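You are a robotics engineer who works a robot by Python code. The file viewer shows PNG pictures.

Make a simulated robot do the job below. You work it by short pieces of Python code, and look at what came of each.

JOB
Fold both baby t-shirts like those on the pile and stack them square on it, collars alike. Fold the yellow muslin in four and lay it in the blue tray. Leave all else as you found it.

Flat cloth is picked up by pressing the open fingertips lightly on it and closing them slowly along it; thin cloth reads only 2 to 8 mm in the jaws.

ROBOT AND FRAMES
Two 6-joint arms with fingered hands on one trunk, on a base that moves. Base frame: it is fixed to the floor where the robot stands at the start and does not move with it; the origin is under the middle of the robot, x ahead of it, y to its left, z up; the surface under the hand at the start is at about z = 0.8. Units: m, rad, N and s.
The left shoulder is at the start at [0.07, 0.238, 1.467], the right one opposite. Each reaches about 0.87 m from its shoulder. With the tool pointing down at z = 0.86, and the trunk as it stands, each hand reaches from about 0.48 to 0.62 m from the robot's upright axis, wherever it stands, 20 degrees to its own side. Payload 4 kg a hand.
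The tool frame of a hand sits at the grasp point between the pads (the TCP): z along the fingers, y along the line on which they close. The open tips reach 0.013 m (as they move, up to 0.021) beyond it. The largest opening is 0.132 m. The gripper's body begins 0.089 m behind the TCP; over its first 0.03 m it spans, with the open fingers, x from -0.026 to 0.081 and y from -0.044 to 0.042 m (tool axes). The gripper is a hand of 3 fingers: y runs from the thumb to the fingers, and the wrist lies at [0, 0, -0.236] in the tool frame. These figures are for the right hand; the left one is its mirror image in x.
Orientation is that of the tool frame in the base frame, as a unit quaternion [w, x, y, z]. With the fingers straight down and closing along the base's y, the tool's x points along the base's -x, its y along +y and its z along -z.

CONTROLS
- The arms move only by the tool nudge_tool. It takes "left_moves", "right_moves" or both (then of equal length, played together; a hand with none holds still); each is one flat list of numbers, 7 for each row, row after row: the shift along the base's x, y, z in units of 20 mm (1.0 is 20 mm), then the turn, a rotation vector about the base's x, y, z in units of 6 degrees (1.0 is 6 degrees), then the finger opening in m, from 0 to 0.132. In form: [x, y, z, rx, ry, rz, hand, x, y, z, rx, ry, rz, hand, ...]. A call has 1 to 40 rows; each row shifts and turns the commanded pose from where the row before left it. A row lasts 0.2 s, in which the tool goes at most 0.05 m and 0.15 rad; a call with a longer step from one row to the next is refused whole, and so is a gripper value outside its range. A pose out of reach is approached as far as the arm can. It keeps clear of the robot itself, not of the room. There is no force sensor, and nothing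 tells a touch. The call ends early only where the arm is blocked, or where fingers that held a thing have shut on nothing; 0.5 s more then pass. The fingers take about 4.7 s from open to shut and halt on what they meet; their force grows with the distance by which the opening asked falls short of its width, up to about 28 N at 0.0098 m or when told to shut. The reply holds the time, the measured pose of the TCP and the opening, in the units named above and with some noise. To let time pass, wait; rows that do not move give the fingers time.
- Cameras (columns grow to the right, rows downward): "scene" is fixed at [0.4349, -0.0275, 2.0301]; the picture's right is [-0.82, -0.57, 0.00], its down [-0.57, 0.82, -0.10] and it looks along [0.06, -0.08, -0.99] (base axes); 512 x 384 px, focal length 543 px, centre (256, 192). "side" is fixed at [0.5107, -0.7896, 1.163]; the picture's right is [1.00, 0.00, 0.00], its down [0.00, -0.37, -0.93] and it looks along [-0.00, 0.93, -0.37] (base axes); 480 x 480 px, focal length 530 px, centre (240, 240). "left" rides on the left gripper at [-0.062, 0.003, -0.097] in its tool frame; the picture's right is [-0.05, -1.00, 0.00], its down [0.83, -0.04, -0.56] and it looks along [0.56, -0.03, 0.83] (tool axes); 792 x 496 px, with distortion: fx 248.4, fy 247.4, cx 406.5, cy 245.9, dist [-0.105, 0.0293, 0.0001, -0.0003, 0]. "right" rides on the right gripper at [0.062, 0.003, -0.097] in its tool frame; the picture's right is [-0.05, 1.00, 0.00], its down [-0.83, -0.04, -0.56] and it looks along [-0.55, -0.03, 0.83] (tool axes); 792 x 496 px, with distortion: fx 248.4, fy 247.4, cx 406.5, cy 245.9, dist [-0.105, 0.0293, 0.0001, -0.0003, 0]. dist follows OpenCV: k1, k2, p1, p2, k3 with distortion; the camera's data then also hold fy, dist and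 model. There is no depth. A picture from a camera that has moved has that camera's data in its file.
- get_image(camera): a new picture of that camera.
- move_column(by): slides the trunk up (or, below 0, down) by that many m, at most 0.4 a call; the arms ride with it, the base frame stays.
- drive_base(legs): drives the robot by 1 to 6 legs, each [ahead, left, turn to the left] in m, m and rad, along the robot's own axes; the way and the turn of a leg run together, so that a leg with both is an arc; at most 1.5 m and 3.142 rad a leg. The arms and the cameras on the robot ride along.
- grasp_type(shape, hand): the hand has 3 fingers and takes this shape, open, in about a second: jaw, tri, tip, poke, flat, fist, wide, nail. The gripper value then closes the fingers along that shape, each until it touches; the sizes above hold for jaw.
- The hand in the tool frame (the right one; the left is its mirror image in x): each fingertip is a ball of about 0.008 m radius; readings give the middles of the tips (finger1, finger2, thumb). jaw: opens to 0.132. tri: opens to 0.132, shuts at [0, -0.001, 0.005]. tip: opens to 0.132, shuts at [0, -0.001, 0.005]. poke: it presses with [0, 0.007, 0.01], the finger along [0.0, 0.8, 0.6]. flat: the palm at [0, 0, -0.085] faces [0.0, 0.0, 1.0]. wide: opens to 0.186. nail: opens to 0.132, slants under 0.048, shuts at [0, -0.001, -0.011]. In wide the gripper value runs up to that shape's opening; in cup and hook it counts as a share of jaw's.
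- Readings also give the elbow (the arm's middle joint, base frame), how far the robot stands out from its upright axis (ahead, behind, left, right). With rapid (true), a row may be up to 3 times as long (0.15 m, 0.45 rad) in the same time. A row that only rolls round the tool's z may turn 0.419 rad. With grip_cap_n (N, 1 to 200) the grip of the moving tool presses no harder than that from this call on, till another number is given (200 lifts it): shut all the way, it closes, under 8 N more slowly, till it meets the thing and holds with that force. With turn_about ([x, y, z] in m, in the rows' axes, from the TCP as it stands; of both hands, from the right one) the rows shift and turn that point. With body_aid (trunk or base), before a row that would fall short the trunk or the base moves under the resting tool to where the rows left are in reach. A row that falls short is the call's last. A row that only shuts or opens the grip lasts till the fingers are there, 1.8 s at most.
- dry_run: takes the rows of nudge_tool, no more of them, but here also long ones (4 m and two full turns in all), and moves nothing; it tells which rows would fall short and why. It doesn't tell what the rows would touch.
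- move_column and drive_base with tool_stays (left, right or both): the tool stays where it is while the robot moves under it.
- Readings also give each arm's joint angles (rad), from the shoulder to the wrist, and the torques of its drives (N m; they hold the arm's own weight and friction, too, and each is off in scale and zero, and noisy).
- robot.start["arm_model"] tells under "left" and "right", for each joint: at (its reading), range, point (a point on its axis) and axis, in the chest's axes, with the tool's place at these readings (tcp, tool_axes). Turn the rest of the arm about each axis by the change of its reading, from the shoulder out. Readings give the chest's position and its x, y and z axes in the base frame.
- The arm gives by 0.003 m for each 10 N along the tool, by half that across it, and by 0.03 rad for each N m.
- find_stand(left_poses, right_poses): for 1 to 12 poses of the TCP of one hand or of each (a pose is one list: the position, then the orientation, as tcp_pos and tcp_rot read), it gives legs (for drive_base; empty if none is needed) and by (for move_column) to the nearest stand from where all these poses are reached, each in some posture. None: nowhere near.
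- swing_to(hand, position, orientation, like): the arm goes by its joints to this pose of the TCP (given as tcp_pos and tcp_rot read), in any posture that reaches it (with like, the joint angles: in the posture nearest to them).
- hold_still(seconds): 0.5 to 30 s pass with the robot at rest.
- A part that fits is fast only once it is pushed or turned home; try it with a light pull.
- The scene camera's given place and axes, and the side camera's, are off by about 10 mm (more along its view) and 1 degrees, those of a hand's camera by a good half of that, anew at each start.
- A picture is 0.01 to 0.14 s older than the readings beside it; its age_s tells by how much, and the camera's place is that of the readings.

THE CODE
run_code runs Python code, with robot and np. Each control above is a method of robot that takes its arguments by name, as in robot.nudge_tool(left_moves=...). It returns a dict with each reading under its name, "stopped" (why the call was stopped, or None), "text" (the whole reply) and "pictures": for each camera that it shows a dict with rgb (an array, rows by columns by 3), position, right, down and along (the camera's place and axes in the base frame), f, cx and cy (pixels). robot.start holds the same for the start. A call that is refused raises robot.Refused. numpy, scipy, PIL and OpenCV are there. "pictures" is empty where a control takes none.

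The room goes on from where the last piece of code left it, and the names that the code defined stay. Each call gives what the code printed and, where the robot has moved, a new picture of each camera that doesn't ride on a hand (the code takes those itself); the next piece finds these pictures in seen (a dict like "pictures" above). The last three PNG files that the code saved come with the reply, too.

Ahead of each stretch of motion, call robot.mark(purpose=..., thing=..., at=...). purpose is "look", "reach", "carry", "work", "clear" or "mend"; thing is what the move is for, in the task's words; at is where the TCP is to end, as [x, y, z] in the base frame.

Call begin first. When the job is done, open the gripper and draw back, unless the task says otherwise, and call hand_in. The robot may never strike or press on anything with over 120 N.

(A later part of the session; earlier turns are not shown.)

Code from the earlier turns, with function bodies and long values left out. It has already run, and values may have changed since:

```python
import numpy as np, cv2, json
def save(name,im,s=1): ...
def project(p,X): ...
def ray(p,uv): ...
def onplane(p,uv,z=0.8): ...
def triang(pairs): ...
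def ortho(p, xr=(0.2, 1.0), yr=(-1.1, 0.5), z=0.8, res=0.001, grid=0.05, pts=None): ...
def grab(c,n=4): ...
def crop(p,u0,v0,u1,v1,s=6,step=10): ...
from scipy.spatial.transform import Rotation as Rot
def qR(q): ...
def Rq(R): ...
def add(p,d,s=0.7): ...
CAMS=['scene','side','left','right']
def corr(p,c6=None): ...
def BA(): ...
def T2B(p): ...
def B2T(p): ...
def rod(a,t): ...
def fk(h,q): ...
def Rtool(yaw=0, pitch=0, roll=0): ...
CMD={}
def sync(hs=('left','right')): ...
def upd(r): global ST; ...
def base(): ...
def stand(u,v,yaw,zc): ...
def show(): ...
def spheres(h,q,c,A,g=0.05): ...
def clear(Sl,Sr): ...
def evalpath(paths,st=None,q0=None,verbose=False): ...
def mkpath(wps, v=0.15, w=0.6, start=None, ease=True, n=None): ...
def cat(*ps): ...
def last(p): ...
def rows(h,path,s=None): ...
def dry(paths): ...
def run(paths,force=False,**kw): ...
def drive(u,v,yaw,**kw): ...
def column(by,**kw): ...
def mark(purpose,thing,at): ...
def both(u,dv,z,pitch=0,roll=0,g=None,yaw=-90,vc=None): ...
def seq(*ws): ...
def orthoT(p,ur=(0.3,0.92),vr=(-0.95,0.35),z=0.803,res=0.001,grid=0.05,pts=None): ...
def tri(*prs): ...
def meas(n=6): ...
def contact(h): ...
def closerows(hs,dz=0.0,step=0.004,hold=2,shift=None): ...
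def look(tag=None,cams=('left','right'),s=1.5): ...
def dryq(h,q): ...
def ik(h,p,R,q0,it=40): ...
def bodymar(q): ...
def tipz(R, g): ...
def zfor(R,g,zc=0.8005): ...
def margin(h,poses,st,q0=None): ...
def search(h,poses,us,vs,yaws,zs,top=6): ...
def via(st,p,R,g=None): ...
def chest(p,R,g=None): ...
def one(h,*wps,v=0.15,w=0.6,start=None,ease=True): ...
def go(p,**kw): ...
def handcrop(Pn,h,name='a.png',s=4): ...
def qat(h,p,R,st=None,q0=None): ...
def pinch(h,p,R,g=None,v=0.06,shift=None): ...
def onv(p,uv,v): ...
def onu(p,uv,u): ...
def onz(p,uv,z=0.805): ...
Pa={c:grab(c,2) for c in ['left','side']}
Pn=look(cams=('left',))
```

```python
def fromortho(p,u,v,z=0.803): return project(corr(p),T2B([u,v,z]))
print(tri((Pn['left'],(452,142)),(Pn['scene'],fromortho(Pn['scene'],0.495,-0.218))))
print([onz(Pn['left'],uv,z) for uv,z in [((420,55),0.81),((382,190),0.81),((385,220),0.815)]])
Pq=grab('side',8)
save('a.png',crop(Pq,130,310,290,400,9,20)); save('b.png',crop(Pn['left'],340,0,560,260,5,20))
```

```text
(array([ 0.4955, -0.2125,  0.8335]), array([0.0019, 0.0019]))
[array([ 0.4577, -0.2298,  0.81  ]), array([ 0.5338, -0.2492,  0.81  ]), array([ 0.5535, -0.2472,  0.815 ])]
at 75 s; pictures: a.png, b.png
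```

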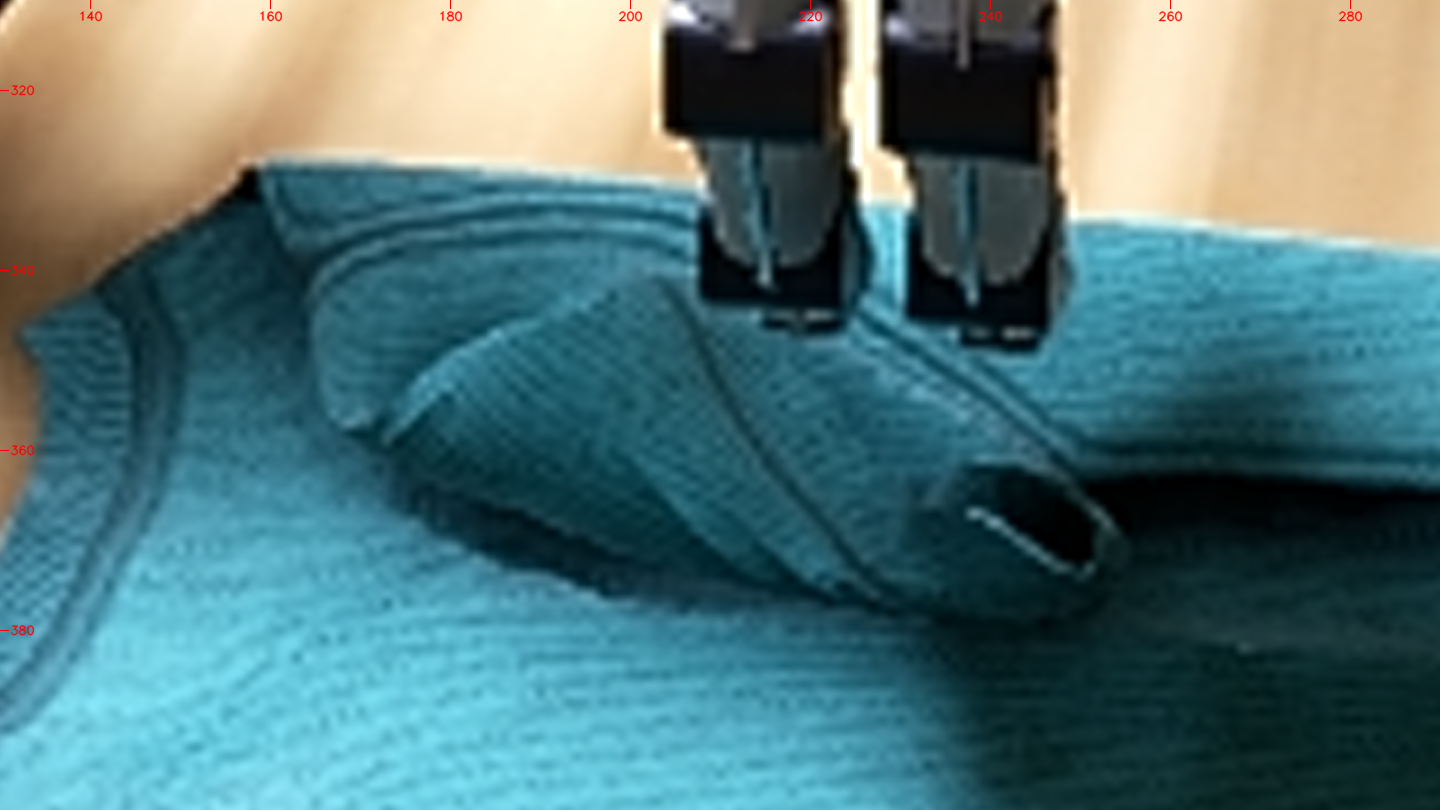

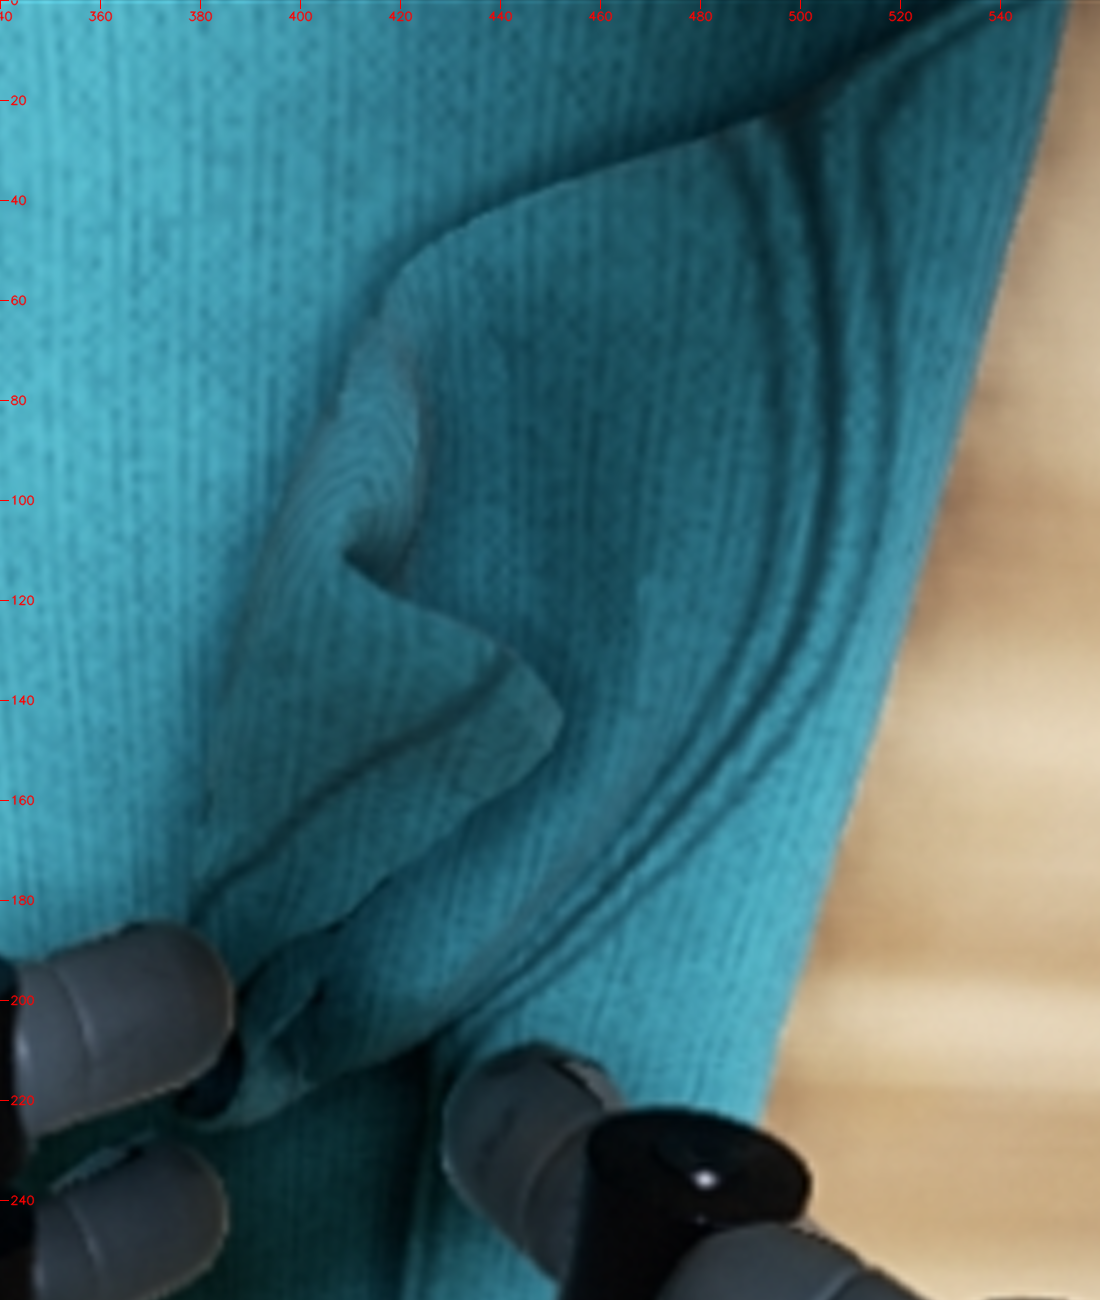

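```python
def Rg(az,tilt=0,lean=0):
    # az: heading of thumb->fingers; tilt>0: tool points toward the fingers' side; lean>0: tool points to the left of that heading
    return Rot.from_euler('z',az,degrees=True).as_matrix()@Rtool(-90,tilt,lean)
print(np.abs(Rg(-90)-Rtool(-180)).max())
for lean in [0,-8,-12,-16]:
    print(lean,qat('left',(0.5105,-0.430,0.815),Rg(-55,0,lean)),qat('left',(0.5105,-0.430,0.845),Rg(-55,0,lean)))
print(qat('left',(0.503,-0.208,0.843),Rg(-125,45)),qat('left',(0.503,-0.178,0.86),Rg(-122,40)),qat('left',(0.505,-0.31,0.9),Rg(-90,22)))
mark('work','teal baby t-shirt',[0.5,-0.30,0.828])
go(one('left',((0.503,-0.182,0.85),Rtool(-180,0,6),0.012),((0.50,-0.19,0.8335),None,None),((0.50,-0.24,0.831),None,None),((0.50,-0.295,0.827),Rtool(-180,0,0),None),v=0.1))
mark('reach','teal baby t-shirt',[0.5105,-0.43,0.842])
go(one('left',((0.503,-0.34,0.85),Rg(-75,0,-6),0.018),((0.5105,-0.43,0.842),Rg(-55,0,-14),0.018),v=0.13)); show()
Pn=look(cams=('left',)); save('b.png',Pn['side']['rgb'],2); save('c.png',np.hstack([orthoT(Pn['scene'],(0.35,0.8),(-0.55,-0.1),res=0.0006),orthoT(Pn['left'],(0.35,0.8),(-0.55,-0.1),res=0.0006,z=0.805)]))
```

```text
3.2162452993532727e-16
0 (array([-0.03, -0.28,  0.  ,  1.73, -0.29, -1.69, -0.74]), 0.0, -0.24) (array([-0.03, -0.31,  0.  ,  1.82, -0.32, -1.78, -0.77]), 0.0, -0.27)
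-8 (array([ 0.03, -0.18,  0.  ,  1.67, -0.08, -1.79, -0.7 ]), 0.0, -0.12) (array([ 0.04, -0.2 ,  0.  ,  1.75, -0.1 , -1.89, -0.71]), 0.0, -0.14)
-12 (array([ 0.07, -0.14,  0.  ,  1.63,  0.02, -1.83, -0.67]), 0.0, -0.07) (array([ 0.07, -0.15,  0.  ,  1.72,  0.01, -1.92, -0.67]), 0.0, -0.08)
-16 (array([ 0.1 , -0.1 ,  0.  ,  1.59,  0.12, -1.86, -0.65]), 0.0, -0.01) (array([ 0.1 , -0.11,  0.  ,  1.67,  0.12, -1.95, -0.64]), 0.0, -0.02)
(array([ 0.03,  0.69,  0.  ,  1.24,  1.37, -1.78, -2.14]), 0.0, 0.23) (array([-0.09,  0.82,  0.  ,  1.37,  1.47, -1.67, -2.06]), 0.0, 0.33) (array([-0.23,  0.62,  0.  ,  2.06,  0.94, -1.53, -1.  ]), 0.0002, 0.45)
rows 11 {'err': np.float64(0.0002), 'marL': np.float64(0.18), 'marR': np.float64(1.0), 'dq': np.float64(0.1), 'arms': np.float64(0.335), 'wall': np.float64(0.046), 'table': np.float64(0.081)}
rows 7 {'err': np.float64(0.0), 'marL': np.float64(-0.05), 'marR': np.float64(1.0), 'dq': np.float64(0.1), 'arms': np.float64(0.23), 'wall': np.float64(0.046), 'table': np.float64(0.088)}
t 79.6 chest [ 0.082 -0.475  1.35 ] yaw -15.1 travel [-0.796, 0.144] out [0.59, 0.27, 0.3, 0.3]
left [ 0.5104 -0.4317  0.8405] err [-0.1 -1.7 -1.5] rot err 0.002 w 0.0178 tips [[-0.0123, 0.0173, 0.0049], [0.0119, 0.0174, 0.0059], [0.0002, -0.0179, 0.0033]] 
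   q [0.08, -0.131, 0.0, 1.695, 0.059, -1.929, -0.66] tau [7.44, -2.08, -0.01, 4.47, 0.28, -0.03, -0.07]
right [ 0.548  -0.7772  0.9388] err [-0.1 -0.7 -1. ] rot err 0.000 w 0.0279 tips [[0.0125, 0.0221, 0.0059], [-0.0121, 0.0217, 0.0061], [-0.0003, -0.0238, 0.0039]] 
   q [0.367, -0.147, 0.0, 1.651, -0.059, -1.929, 0.031] tau [11.82, -2.19, -0.29, 5.87, 0.07, 0.03, 0.06]
at 80 s; pictures: scene, side, a.png, b.png, c.png
```

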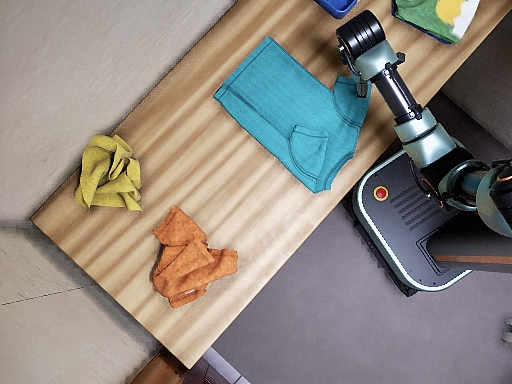

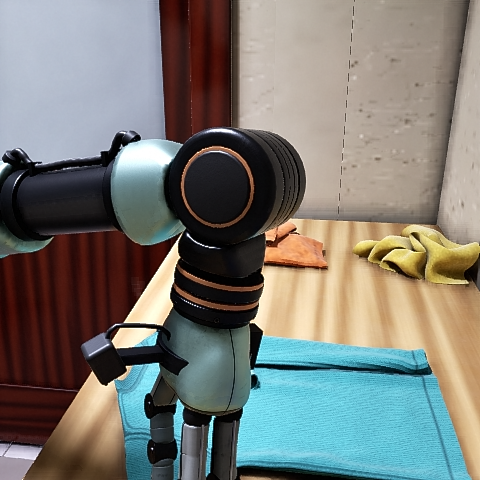

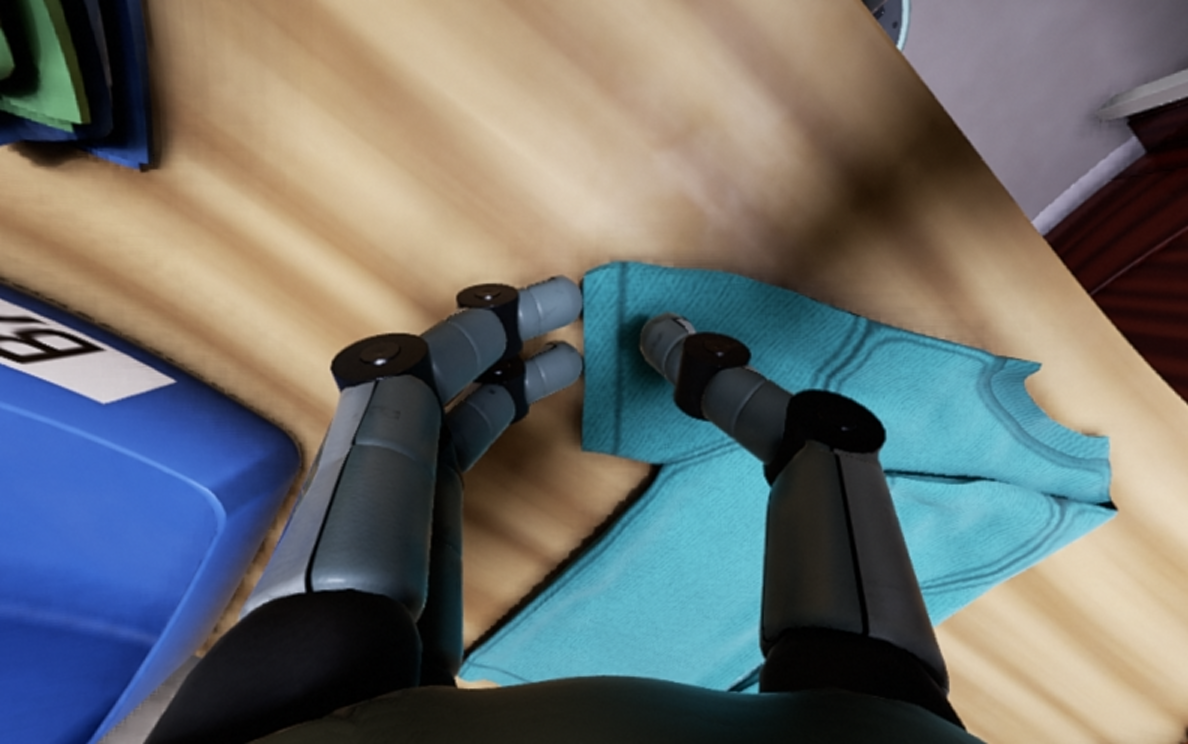

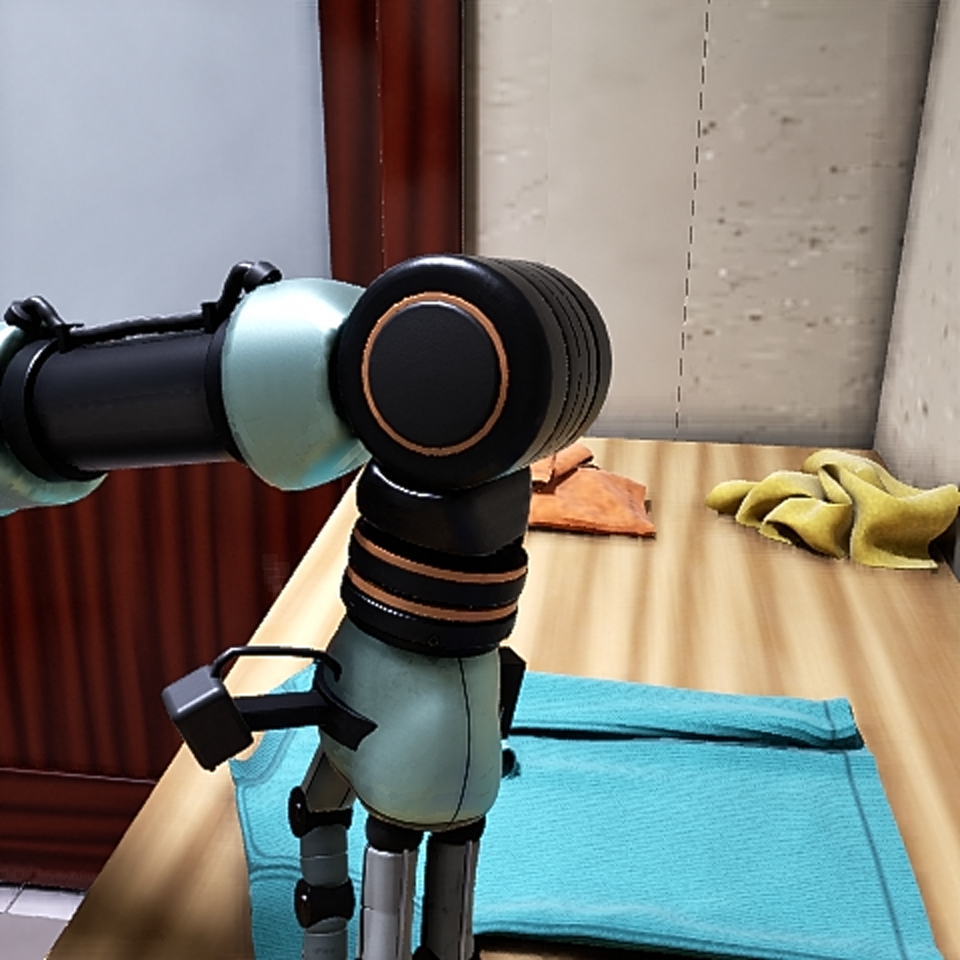

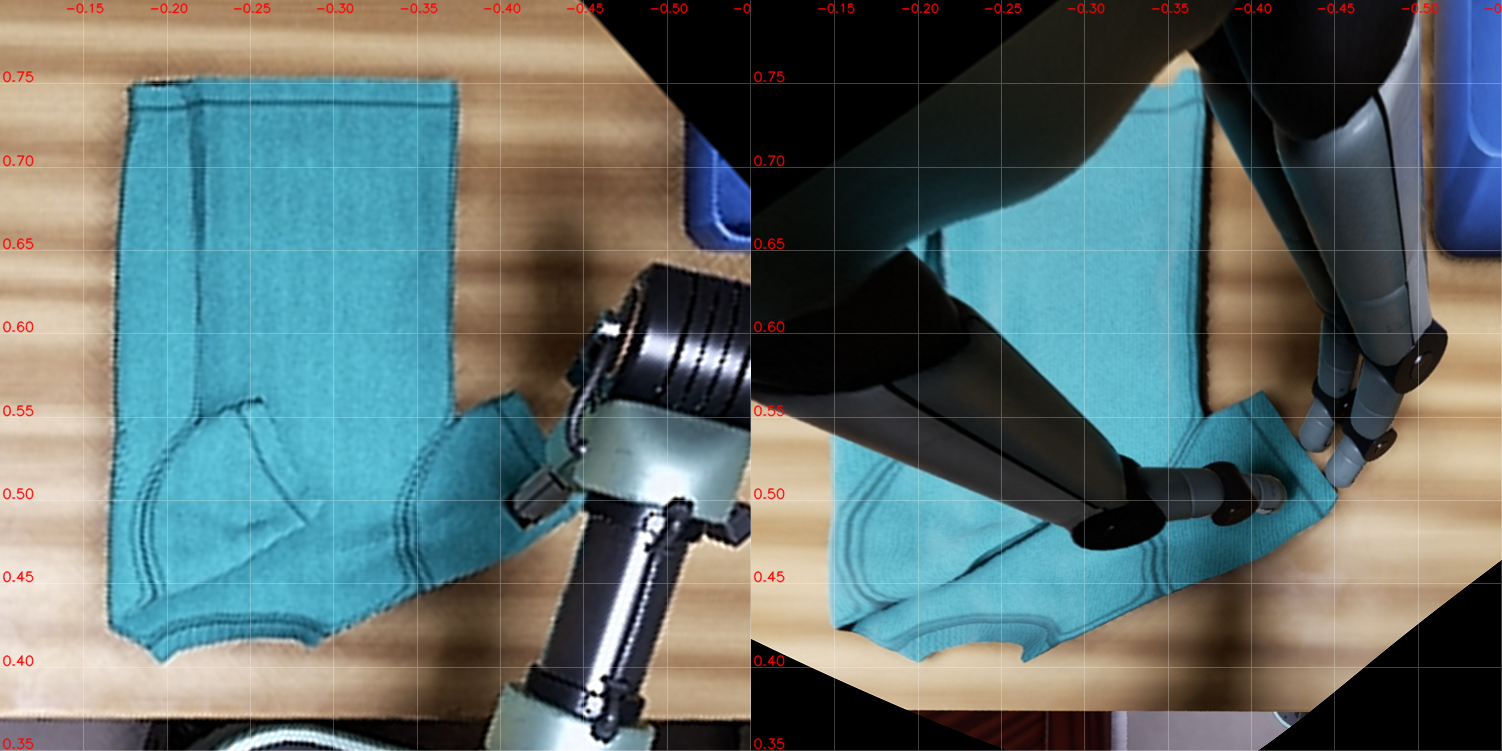

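```python
R_=Rg(-55,4,-13); print(tipz(R_,0.018)); zz=zfor(R_,0.018,0.8005); print(zz)
wd=pinch('left',(0.5105,-0.429,zz),R_)
Pn={c:grab(c,2) for c in ['left','side']}; save('a.png',crop(Pn['left'],250,120,560,320,4,20))
```

```text
[-0.01440393 -0.0090051  -0.01311142]
0.8149039288562205
rows 4 {'err': np.float64(0.0001), 'marL': np.float64(-0.04), 'marR': np.float64(1.0), 'dq': np.float64(0.05), 'arms': np.float64(0.231), 'wall': np.float64(0.046), 'table': np.float64(0.066)}
rows 7 {'err': np.float64(0.0), 'marL': np.float64(-0.03), 'marR': np.float64(1.0), 'dq': np.float64(0.0), 'arms': np.float64(0.242), 'wall': np.float64(0.045), 'table': np.float64(0.066)}
touch z 0.8165 width 0.0059 [[-0.0121, 0.0033, 0.0021], [0.0118, 0.0061, 0.002], [0.0, -0.0055, 0.0014]]
at 83 s; pictures: scene, side, a.png
```

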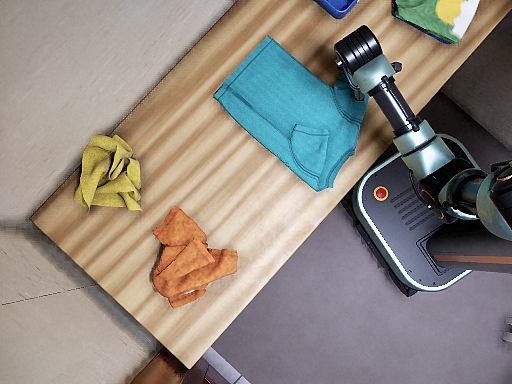

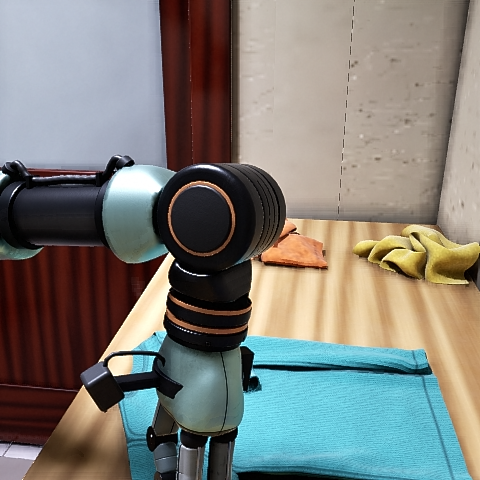

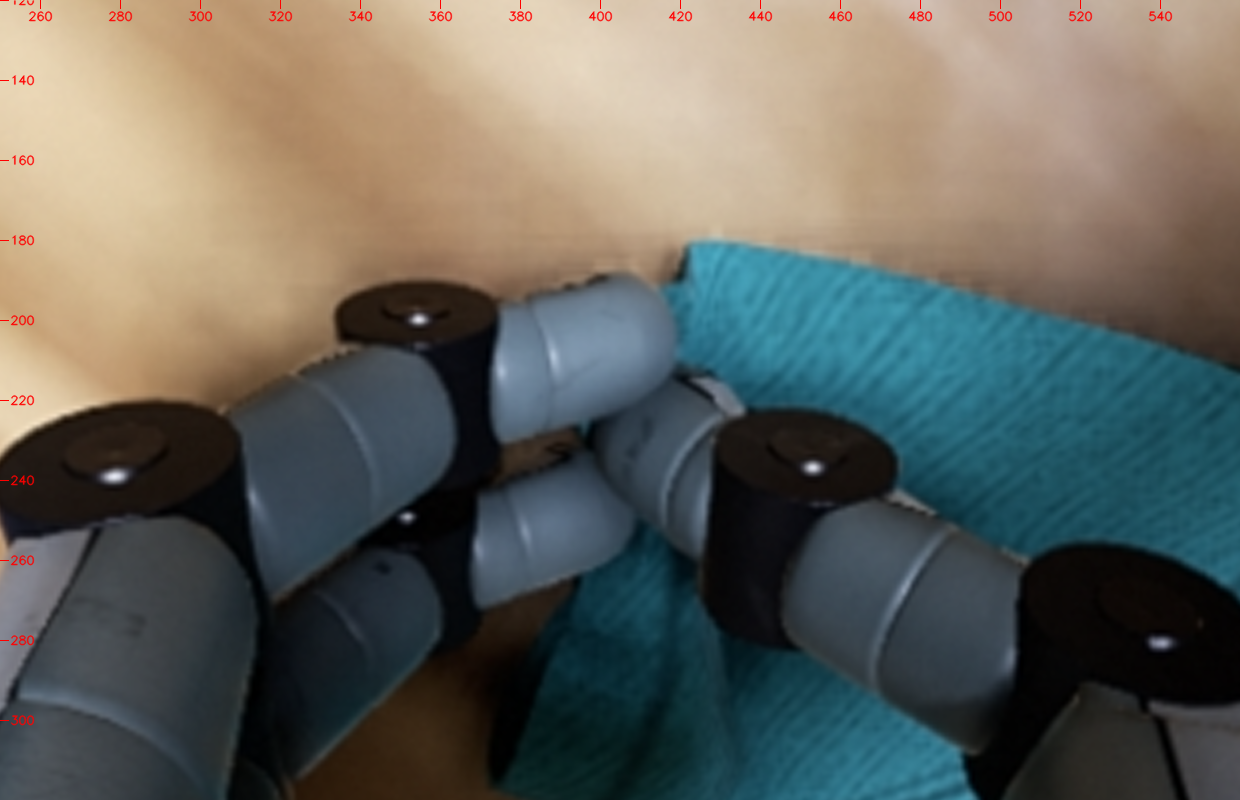

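```python
Pn={c:grab(c,3) for c in CAMS}
save('c.png',orthoT(Pn['scene'],(0.38,0.78),(-0.5,-0.1),res=0.0004,grid=0.02,z=0.807))
```

```text
at 83 s; pictures: c.png
```

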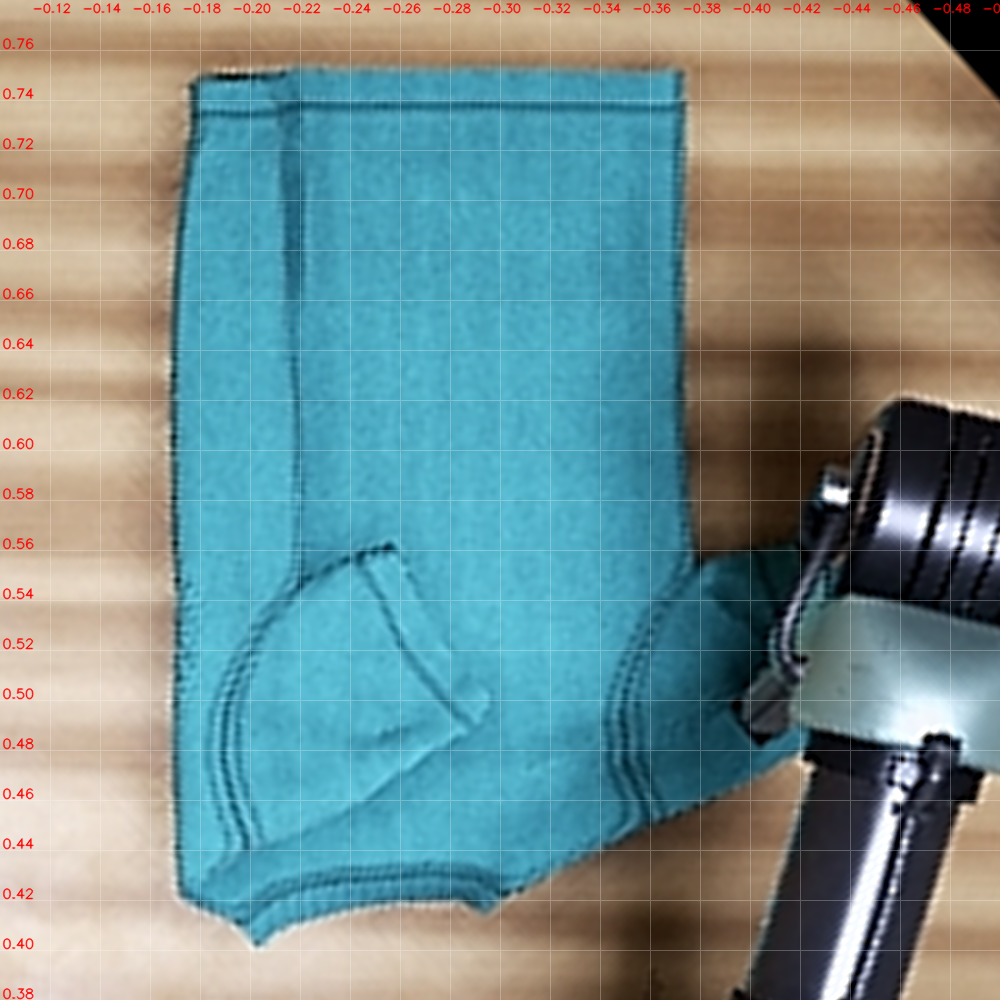

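```python
mark('work','teal baby t-shirt',[0.507,-0.212,0.84])
go(one('left',((0.51,-0.408,0.858),Rg(-62,10,-10),None),((0.508,-0.33,0.905),Rg(-85,25,-3),None),((0.507,-0.24,0.897),Rg(-110,38,0),None),((0.507,-0.19,0.868),Rg(-120,44,0),None),((0.507,-0.196,0.85),Rg(-122,45,0),None),((0.507,-0.212,0.84),Rg(-122,45,0),None),v=0.12)); show()
Pn=look(cams=('left',)); save('b.png',Pn['side']['rgb'],2); save('c.png',orthoT(Pn['scene'],(0.38,0.78),(-0.5,-0.1),res=0.0004,grid=0.02,z=0.807))
```

```text
rows 15 {'err': np.float64(0.0001), 'marL': np.float64(-0.03), 'marR': np.float64(1.0), 'dq': np.float64(0.2), 'arms': np.float64(0.248), 'wall': np.float64(0.046), 'table': np.float64(0.068)}
t 86.1 chest [ 0.082 -0.474  1.35 ] yaw -15.1 travel [-0.796, 0.144] out [0.59, 0.27, 0.58, 0.3]
left [ 0.5072 -0.2128  0.8381] err [ 0.2 -0.8 -1.9] rot err 0.006 w 0.0 tips [[-0.012, -0.0015, 0.002], [0.0119, 0.0066, 0.0045], [-0.0004, -0.0035, 0.001]] 
   q [0.014, 0.686, 0.0, 1.241, 1.389, -1.74, -2.108] tau [6.23, 16.32, -0.22, 3.27, 0.58, -0.23, 0.09]
right [ 0.5481 -0.7764  0.939 ] err [-0.   0.1 -0.8] rot err 0.000 w 0.0279 tips [[0.0125, 0.0221, 0.0059], [-0.0121, 0.0217, 0.0061], [-0.0003, -0.0238, 0.0039]] 
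   q [0.367, -0.145, 0.0, 1.651, -0.059, -1.929, 0.031] tau [12.27, -2.82, -0.16, 5.7, 0.08, 0.15, 0.1]
at 86 s; pictures: scene, side, a.png, b.png, c.png
```

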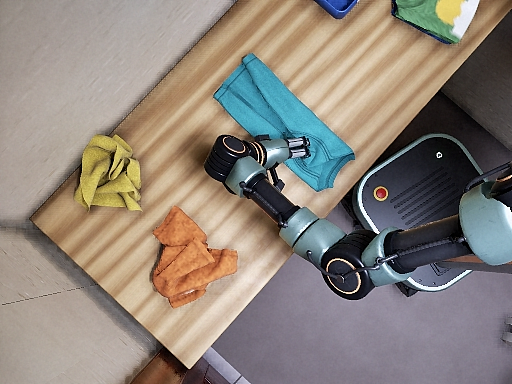

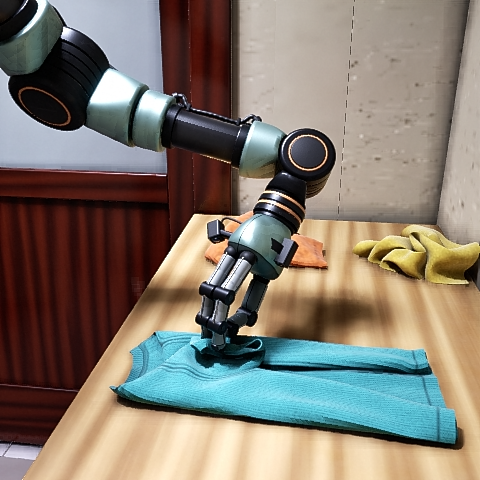

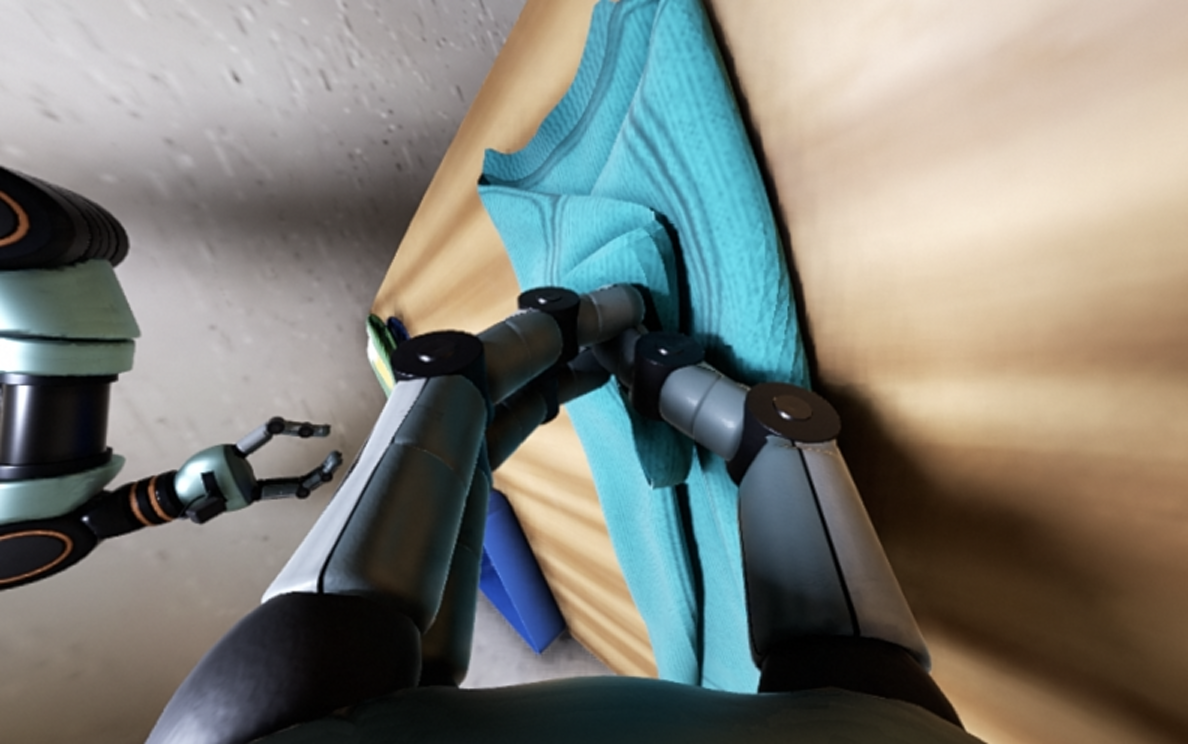

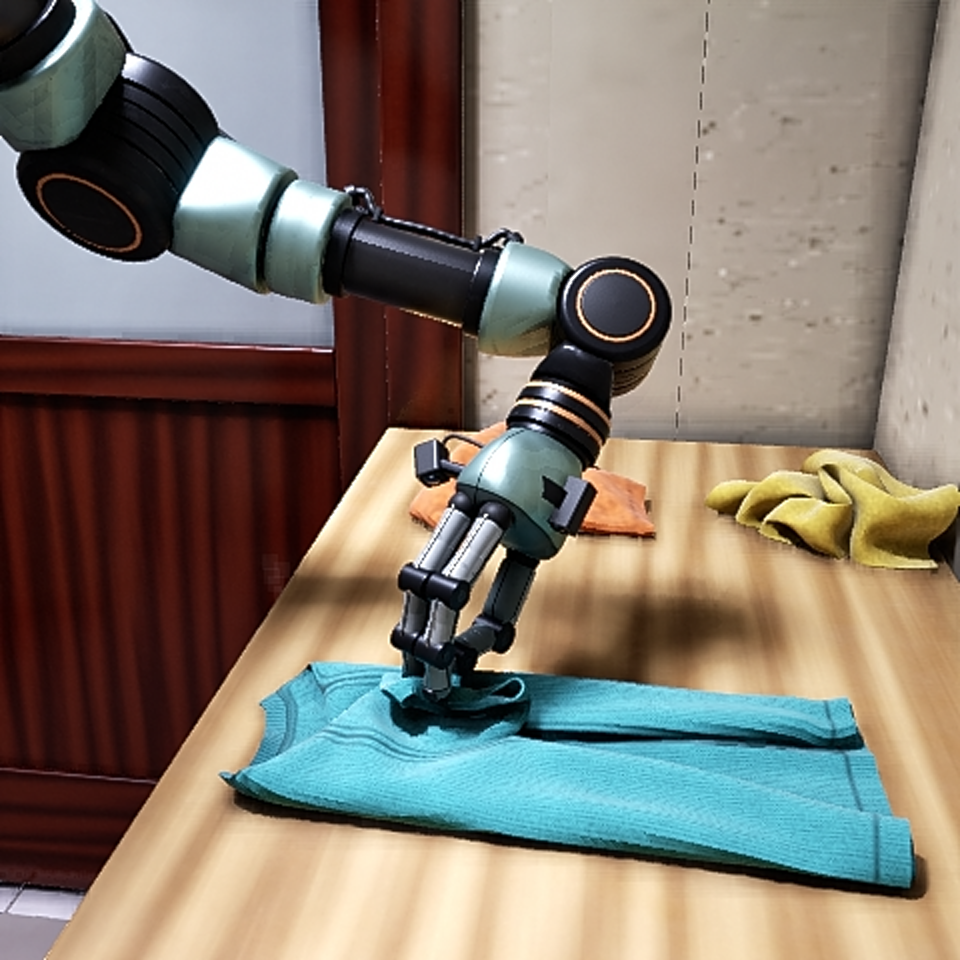

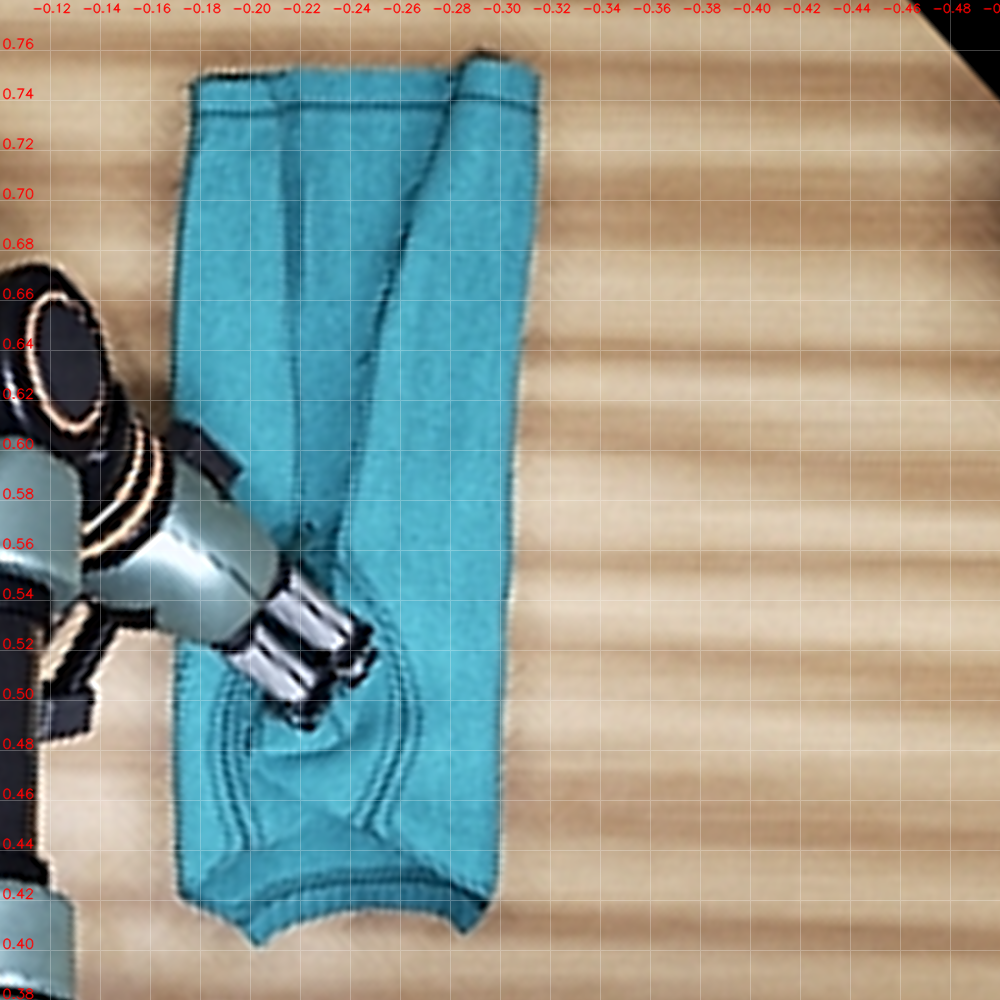

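```python
mark('mend','teal baby t-shirt',[0.507,-0.216,0.84])
go(one('left',((0.507,-0.245,0.885),Rg(-112,40,0),None),((0.507,-0.30,0.908),Rg(-98,32,0),None),((0.507,-0.345,0.902),Rg(-92,28,0),None),v=0.12)); 
Pn=look(cams=('left',)); save('b.png',Pn['side']['rgb'],2); save('c.png',orthoT(Pn['scene'],(0.38,0.78),(-0.5,-0.1),res=0.0004,grid=0.02,z=0.807)); show()
```

```text
rows 8 {'err': np.float64(0.0001), 'marL': np.float64(0.31), 'marR': np.float64(1.0), 'dq': np.float64(0.2), 'arms': np.float64(0.35), 'wall': np.float64(0.047), 'table': np.float64(0.08)}
t 88.1 chest [ 0.081 -0.475  1.35 ] yaw -15.1 travel [-0.796, 0.144] out [0.59, 0.27, 0.47, 0.3]
left [ 0.5075 -0.3461  0.9008] err [ 0.5 -1.1 -1.2] rot err 0.006 w 0.0 tips [[-0.012, -0.0015, 0.002], [0.0119, 0.0066, 0.0045], [-0.0004, -0.0035, 0.001]] 
   q [-0.202, 0.538, 0.0, 2.028, 0.974, -1.531, -1.077] tau [3.79, 9.48, -0.04, 3.8, 0.45, 0.21, 0.02]
right [ 0.5481 -0.7769  0.939 ] err [ 0.  -0.4 -0.8] rot err 0.002 w 0.0279 tips [[0.0125, 0.0221, 0.0059], [-0.0121, 0.0217, 0.0061], [-0.0003, -0.0238, 0.0039]] 
   q [0.368, -0.147, 0.0, 1.649, -0.059, -1.929, 0.031] tau [11.95, -2.44, -0.21, 6.04, 0.16, 0.11, 0.15]
at 88 s; pictures: scene, side, a.png, b.png, c.png
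```

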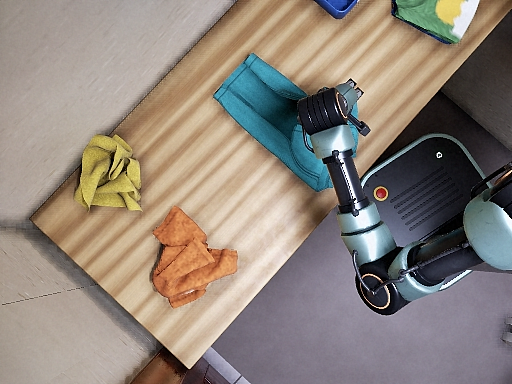

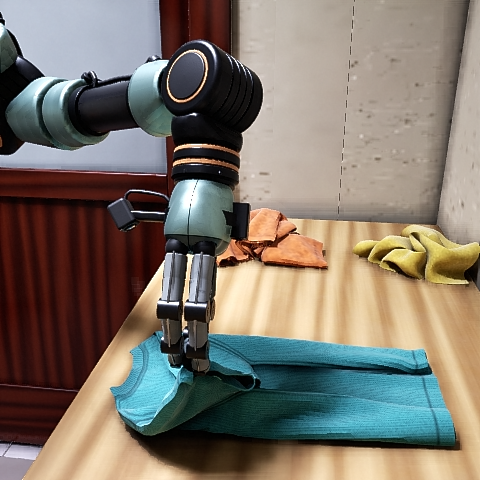

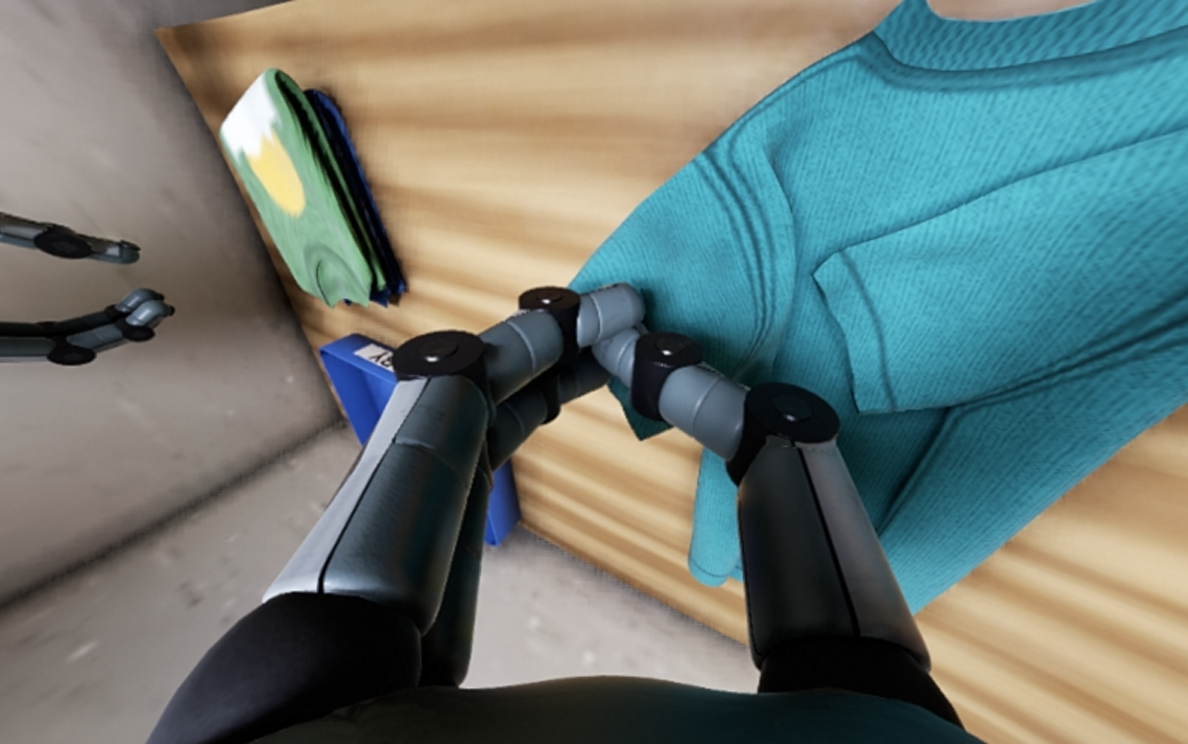

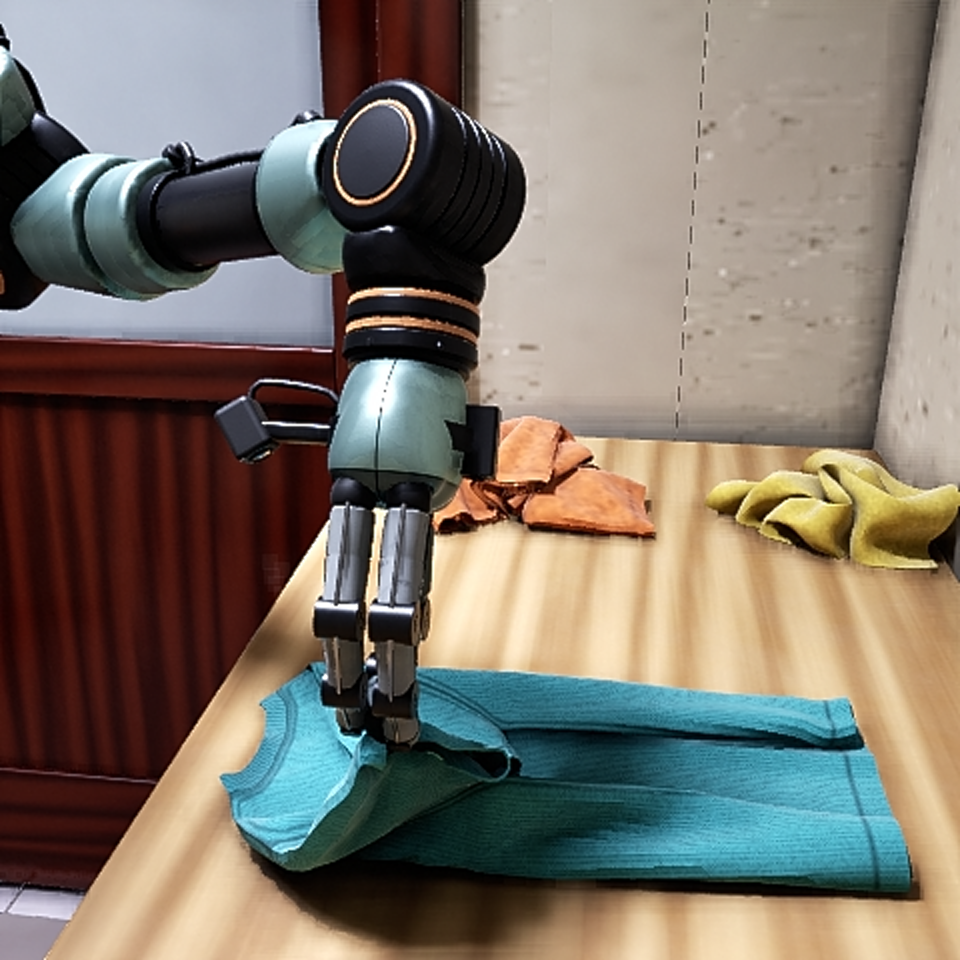

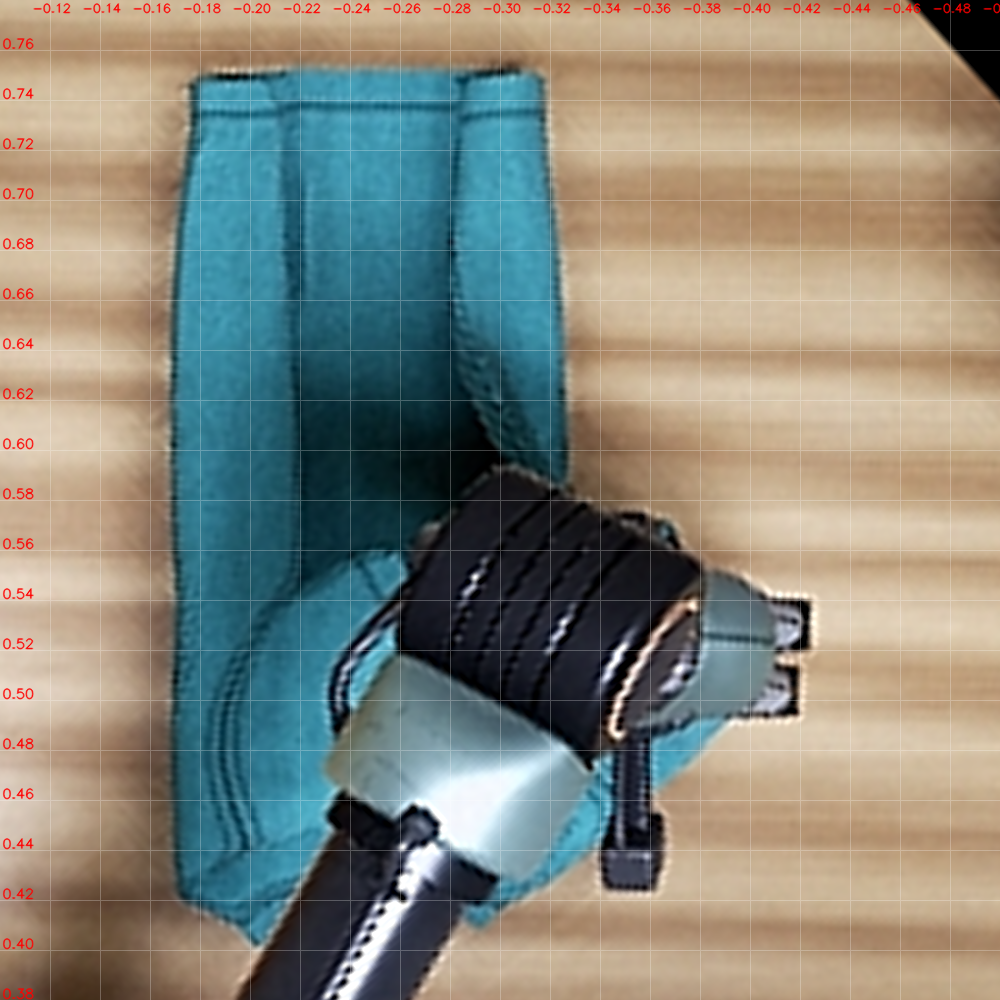

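```python
go(one('left',((0.507,-0.295,0.895),Rg(-102,34,0),None),((0.507,-0.248,0.872),Rg(-115,42,0),None),((0.507,-0.222,0.84),Rg(-122,45,0),None),v=0.11)); 
Pn=look(cams=('left',)); save('b.png',Pn['side']['rgb'],2); save('c.png',orthoT(Pn['scene'],(0.38,0.78),(-0.5,-0.1),res=0.0004,grid=0.02,z=0.807))
```

```text
rows 8 {'err': np.float64(0.0001), 'marL': np.float64(0.27), 'marR': np.float64(1.0), 'dq': np.float64(0.18), 'arms': np.float64(0.35), 'wall': np.float64(0.046), 'table': np.float64(0.068)}
at 91 s; pictures: scene, side, a.png, b.png, c.png
```

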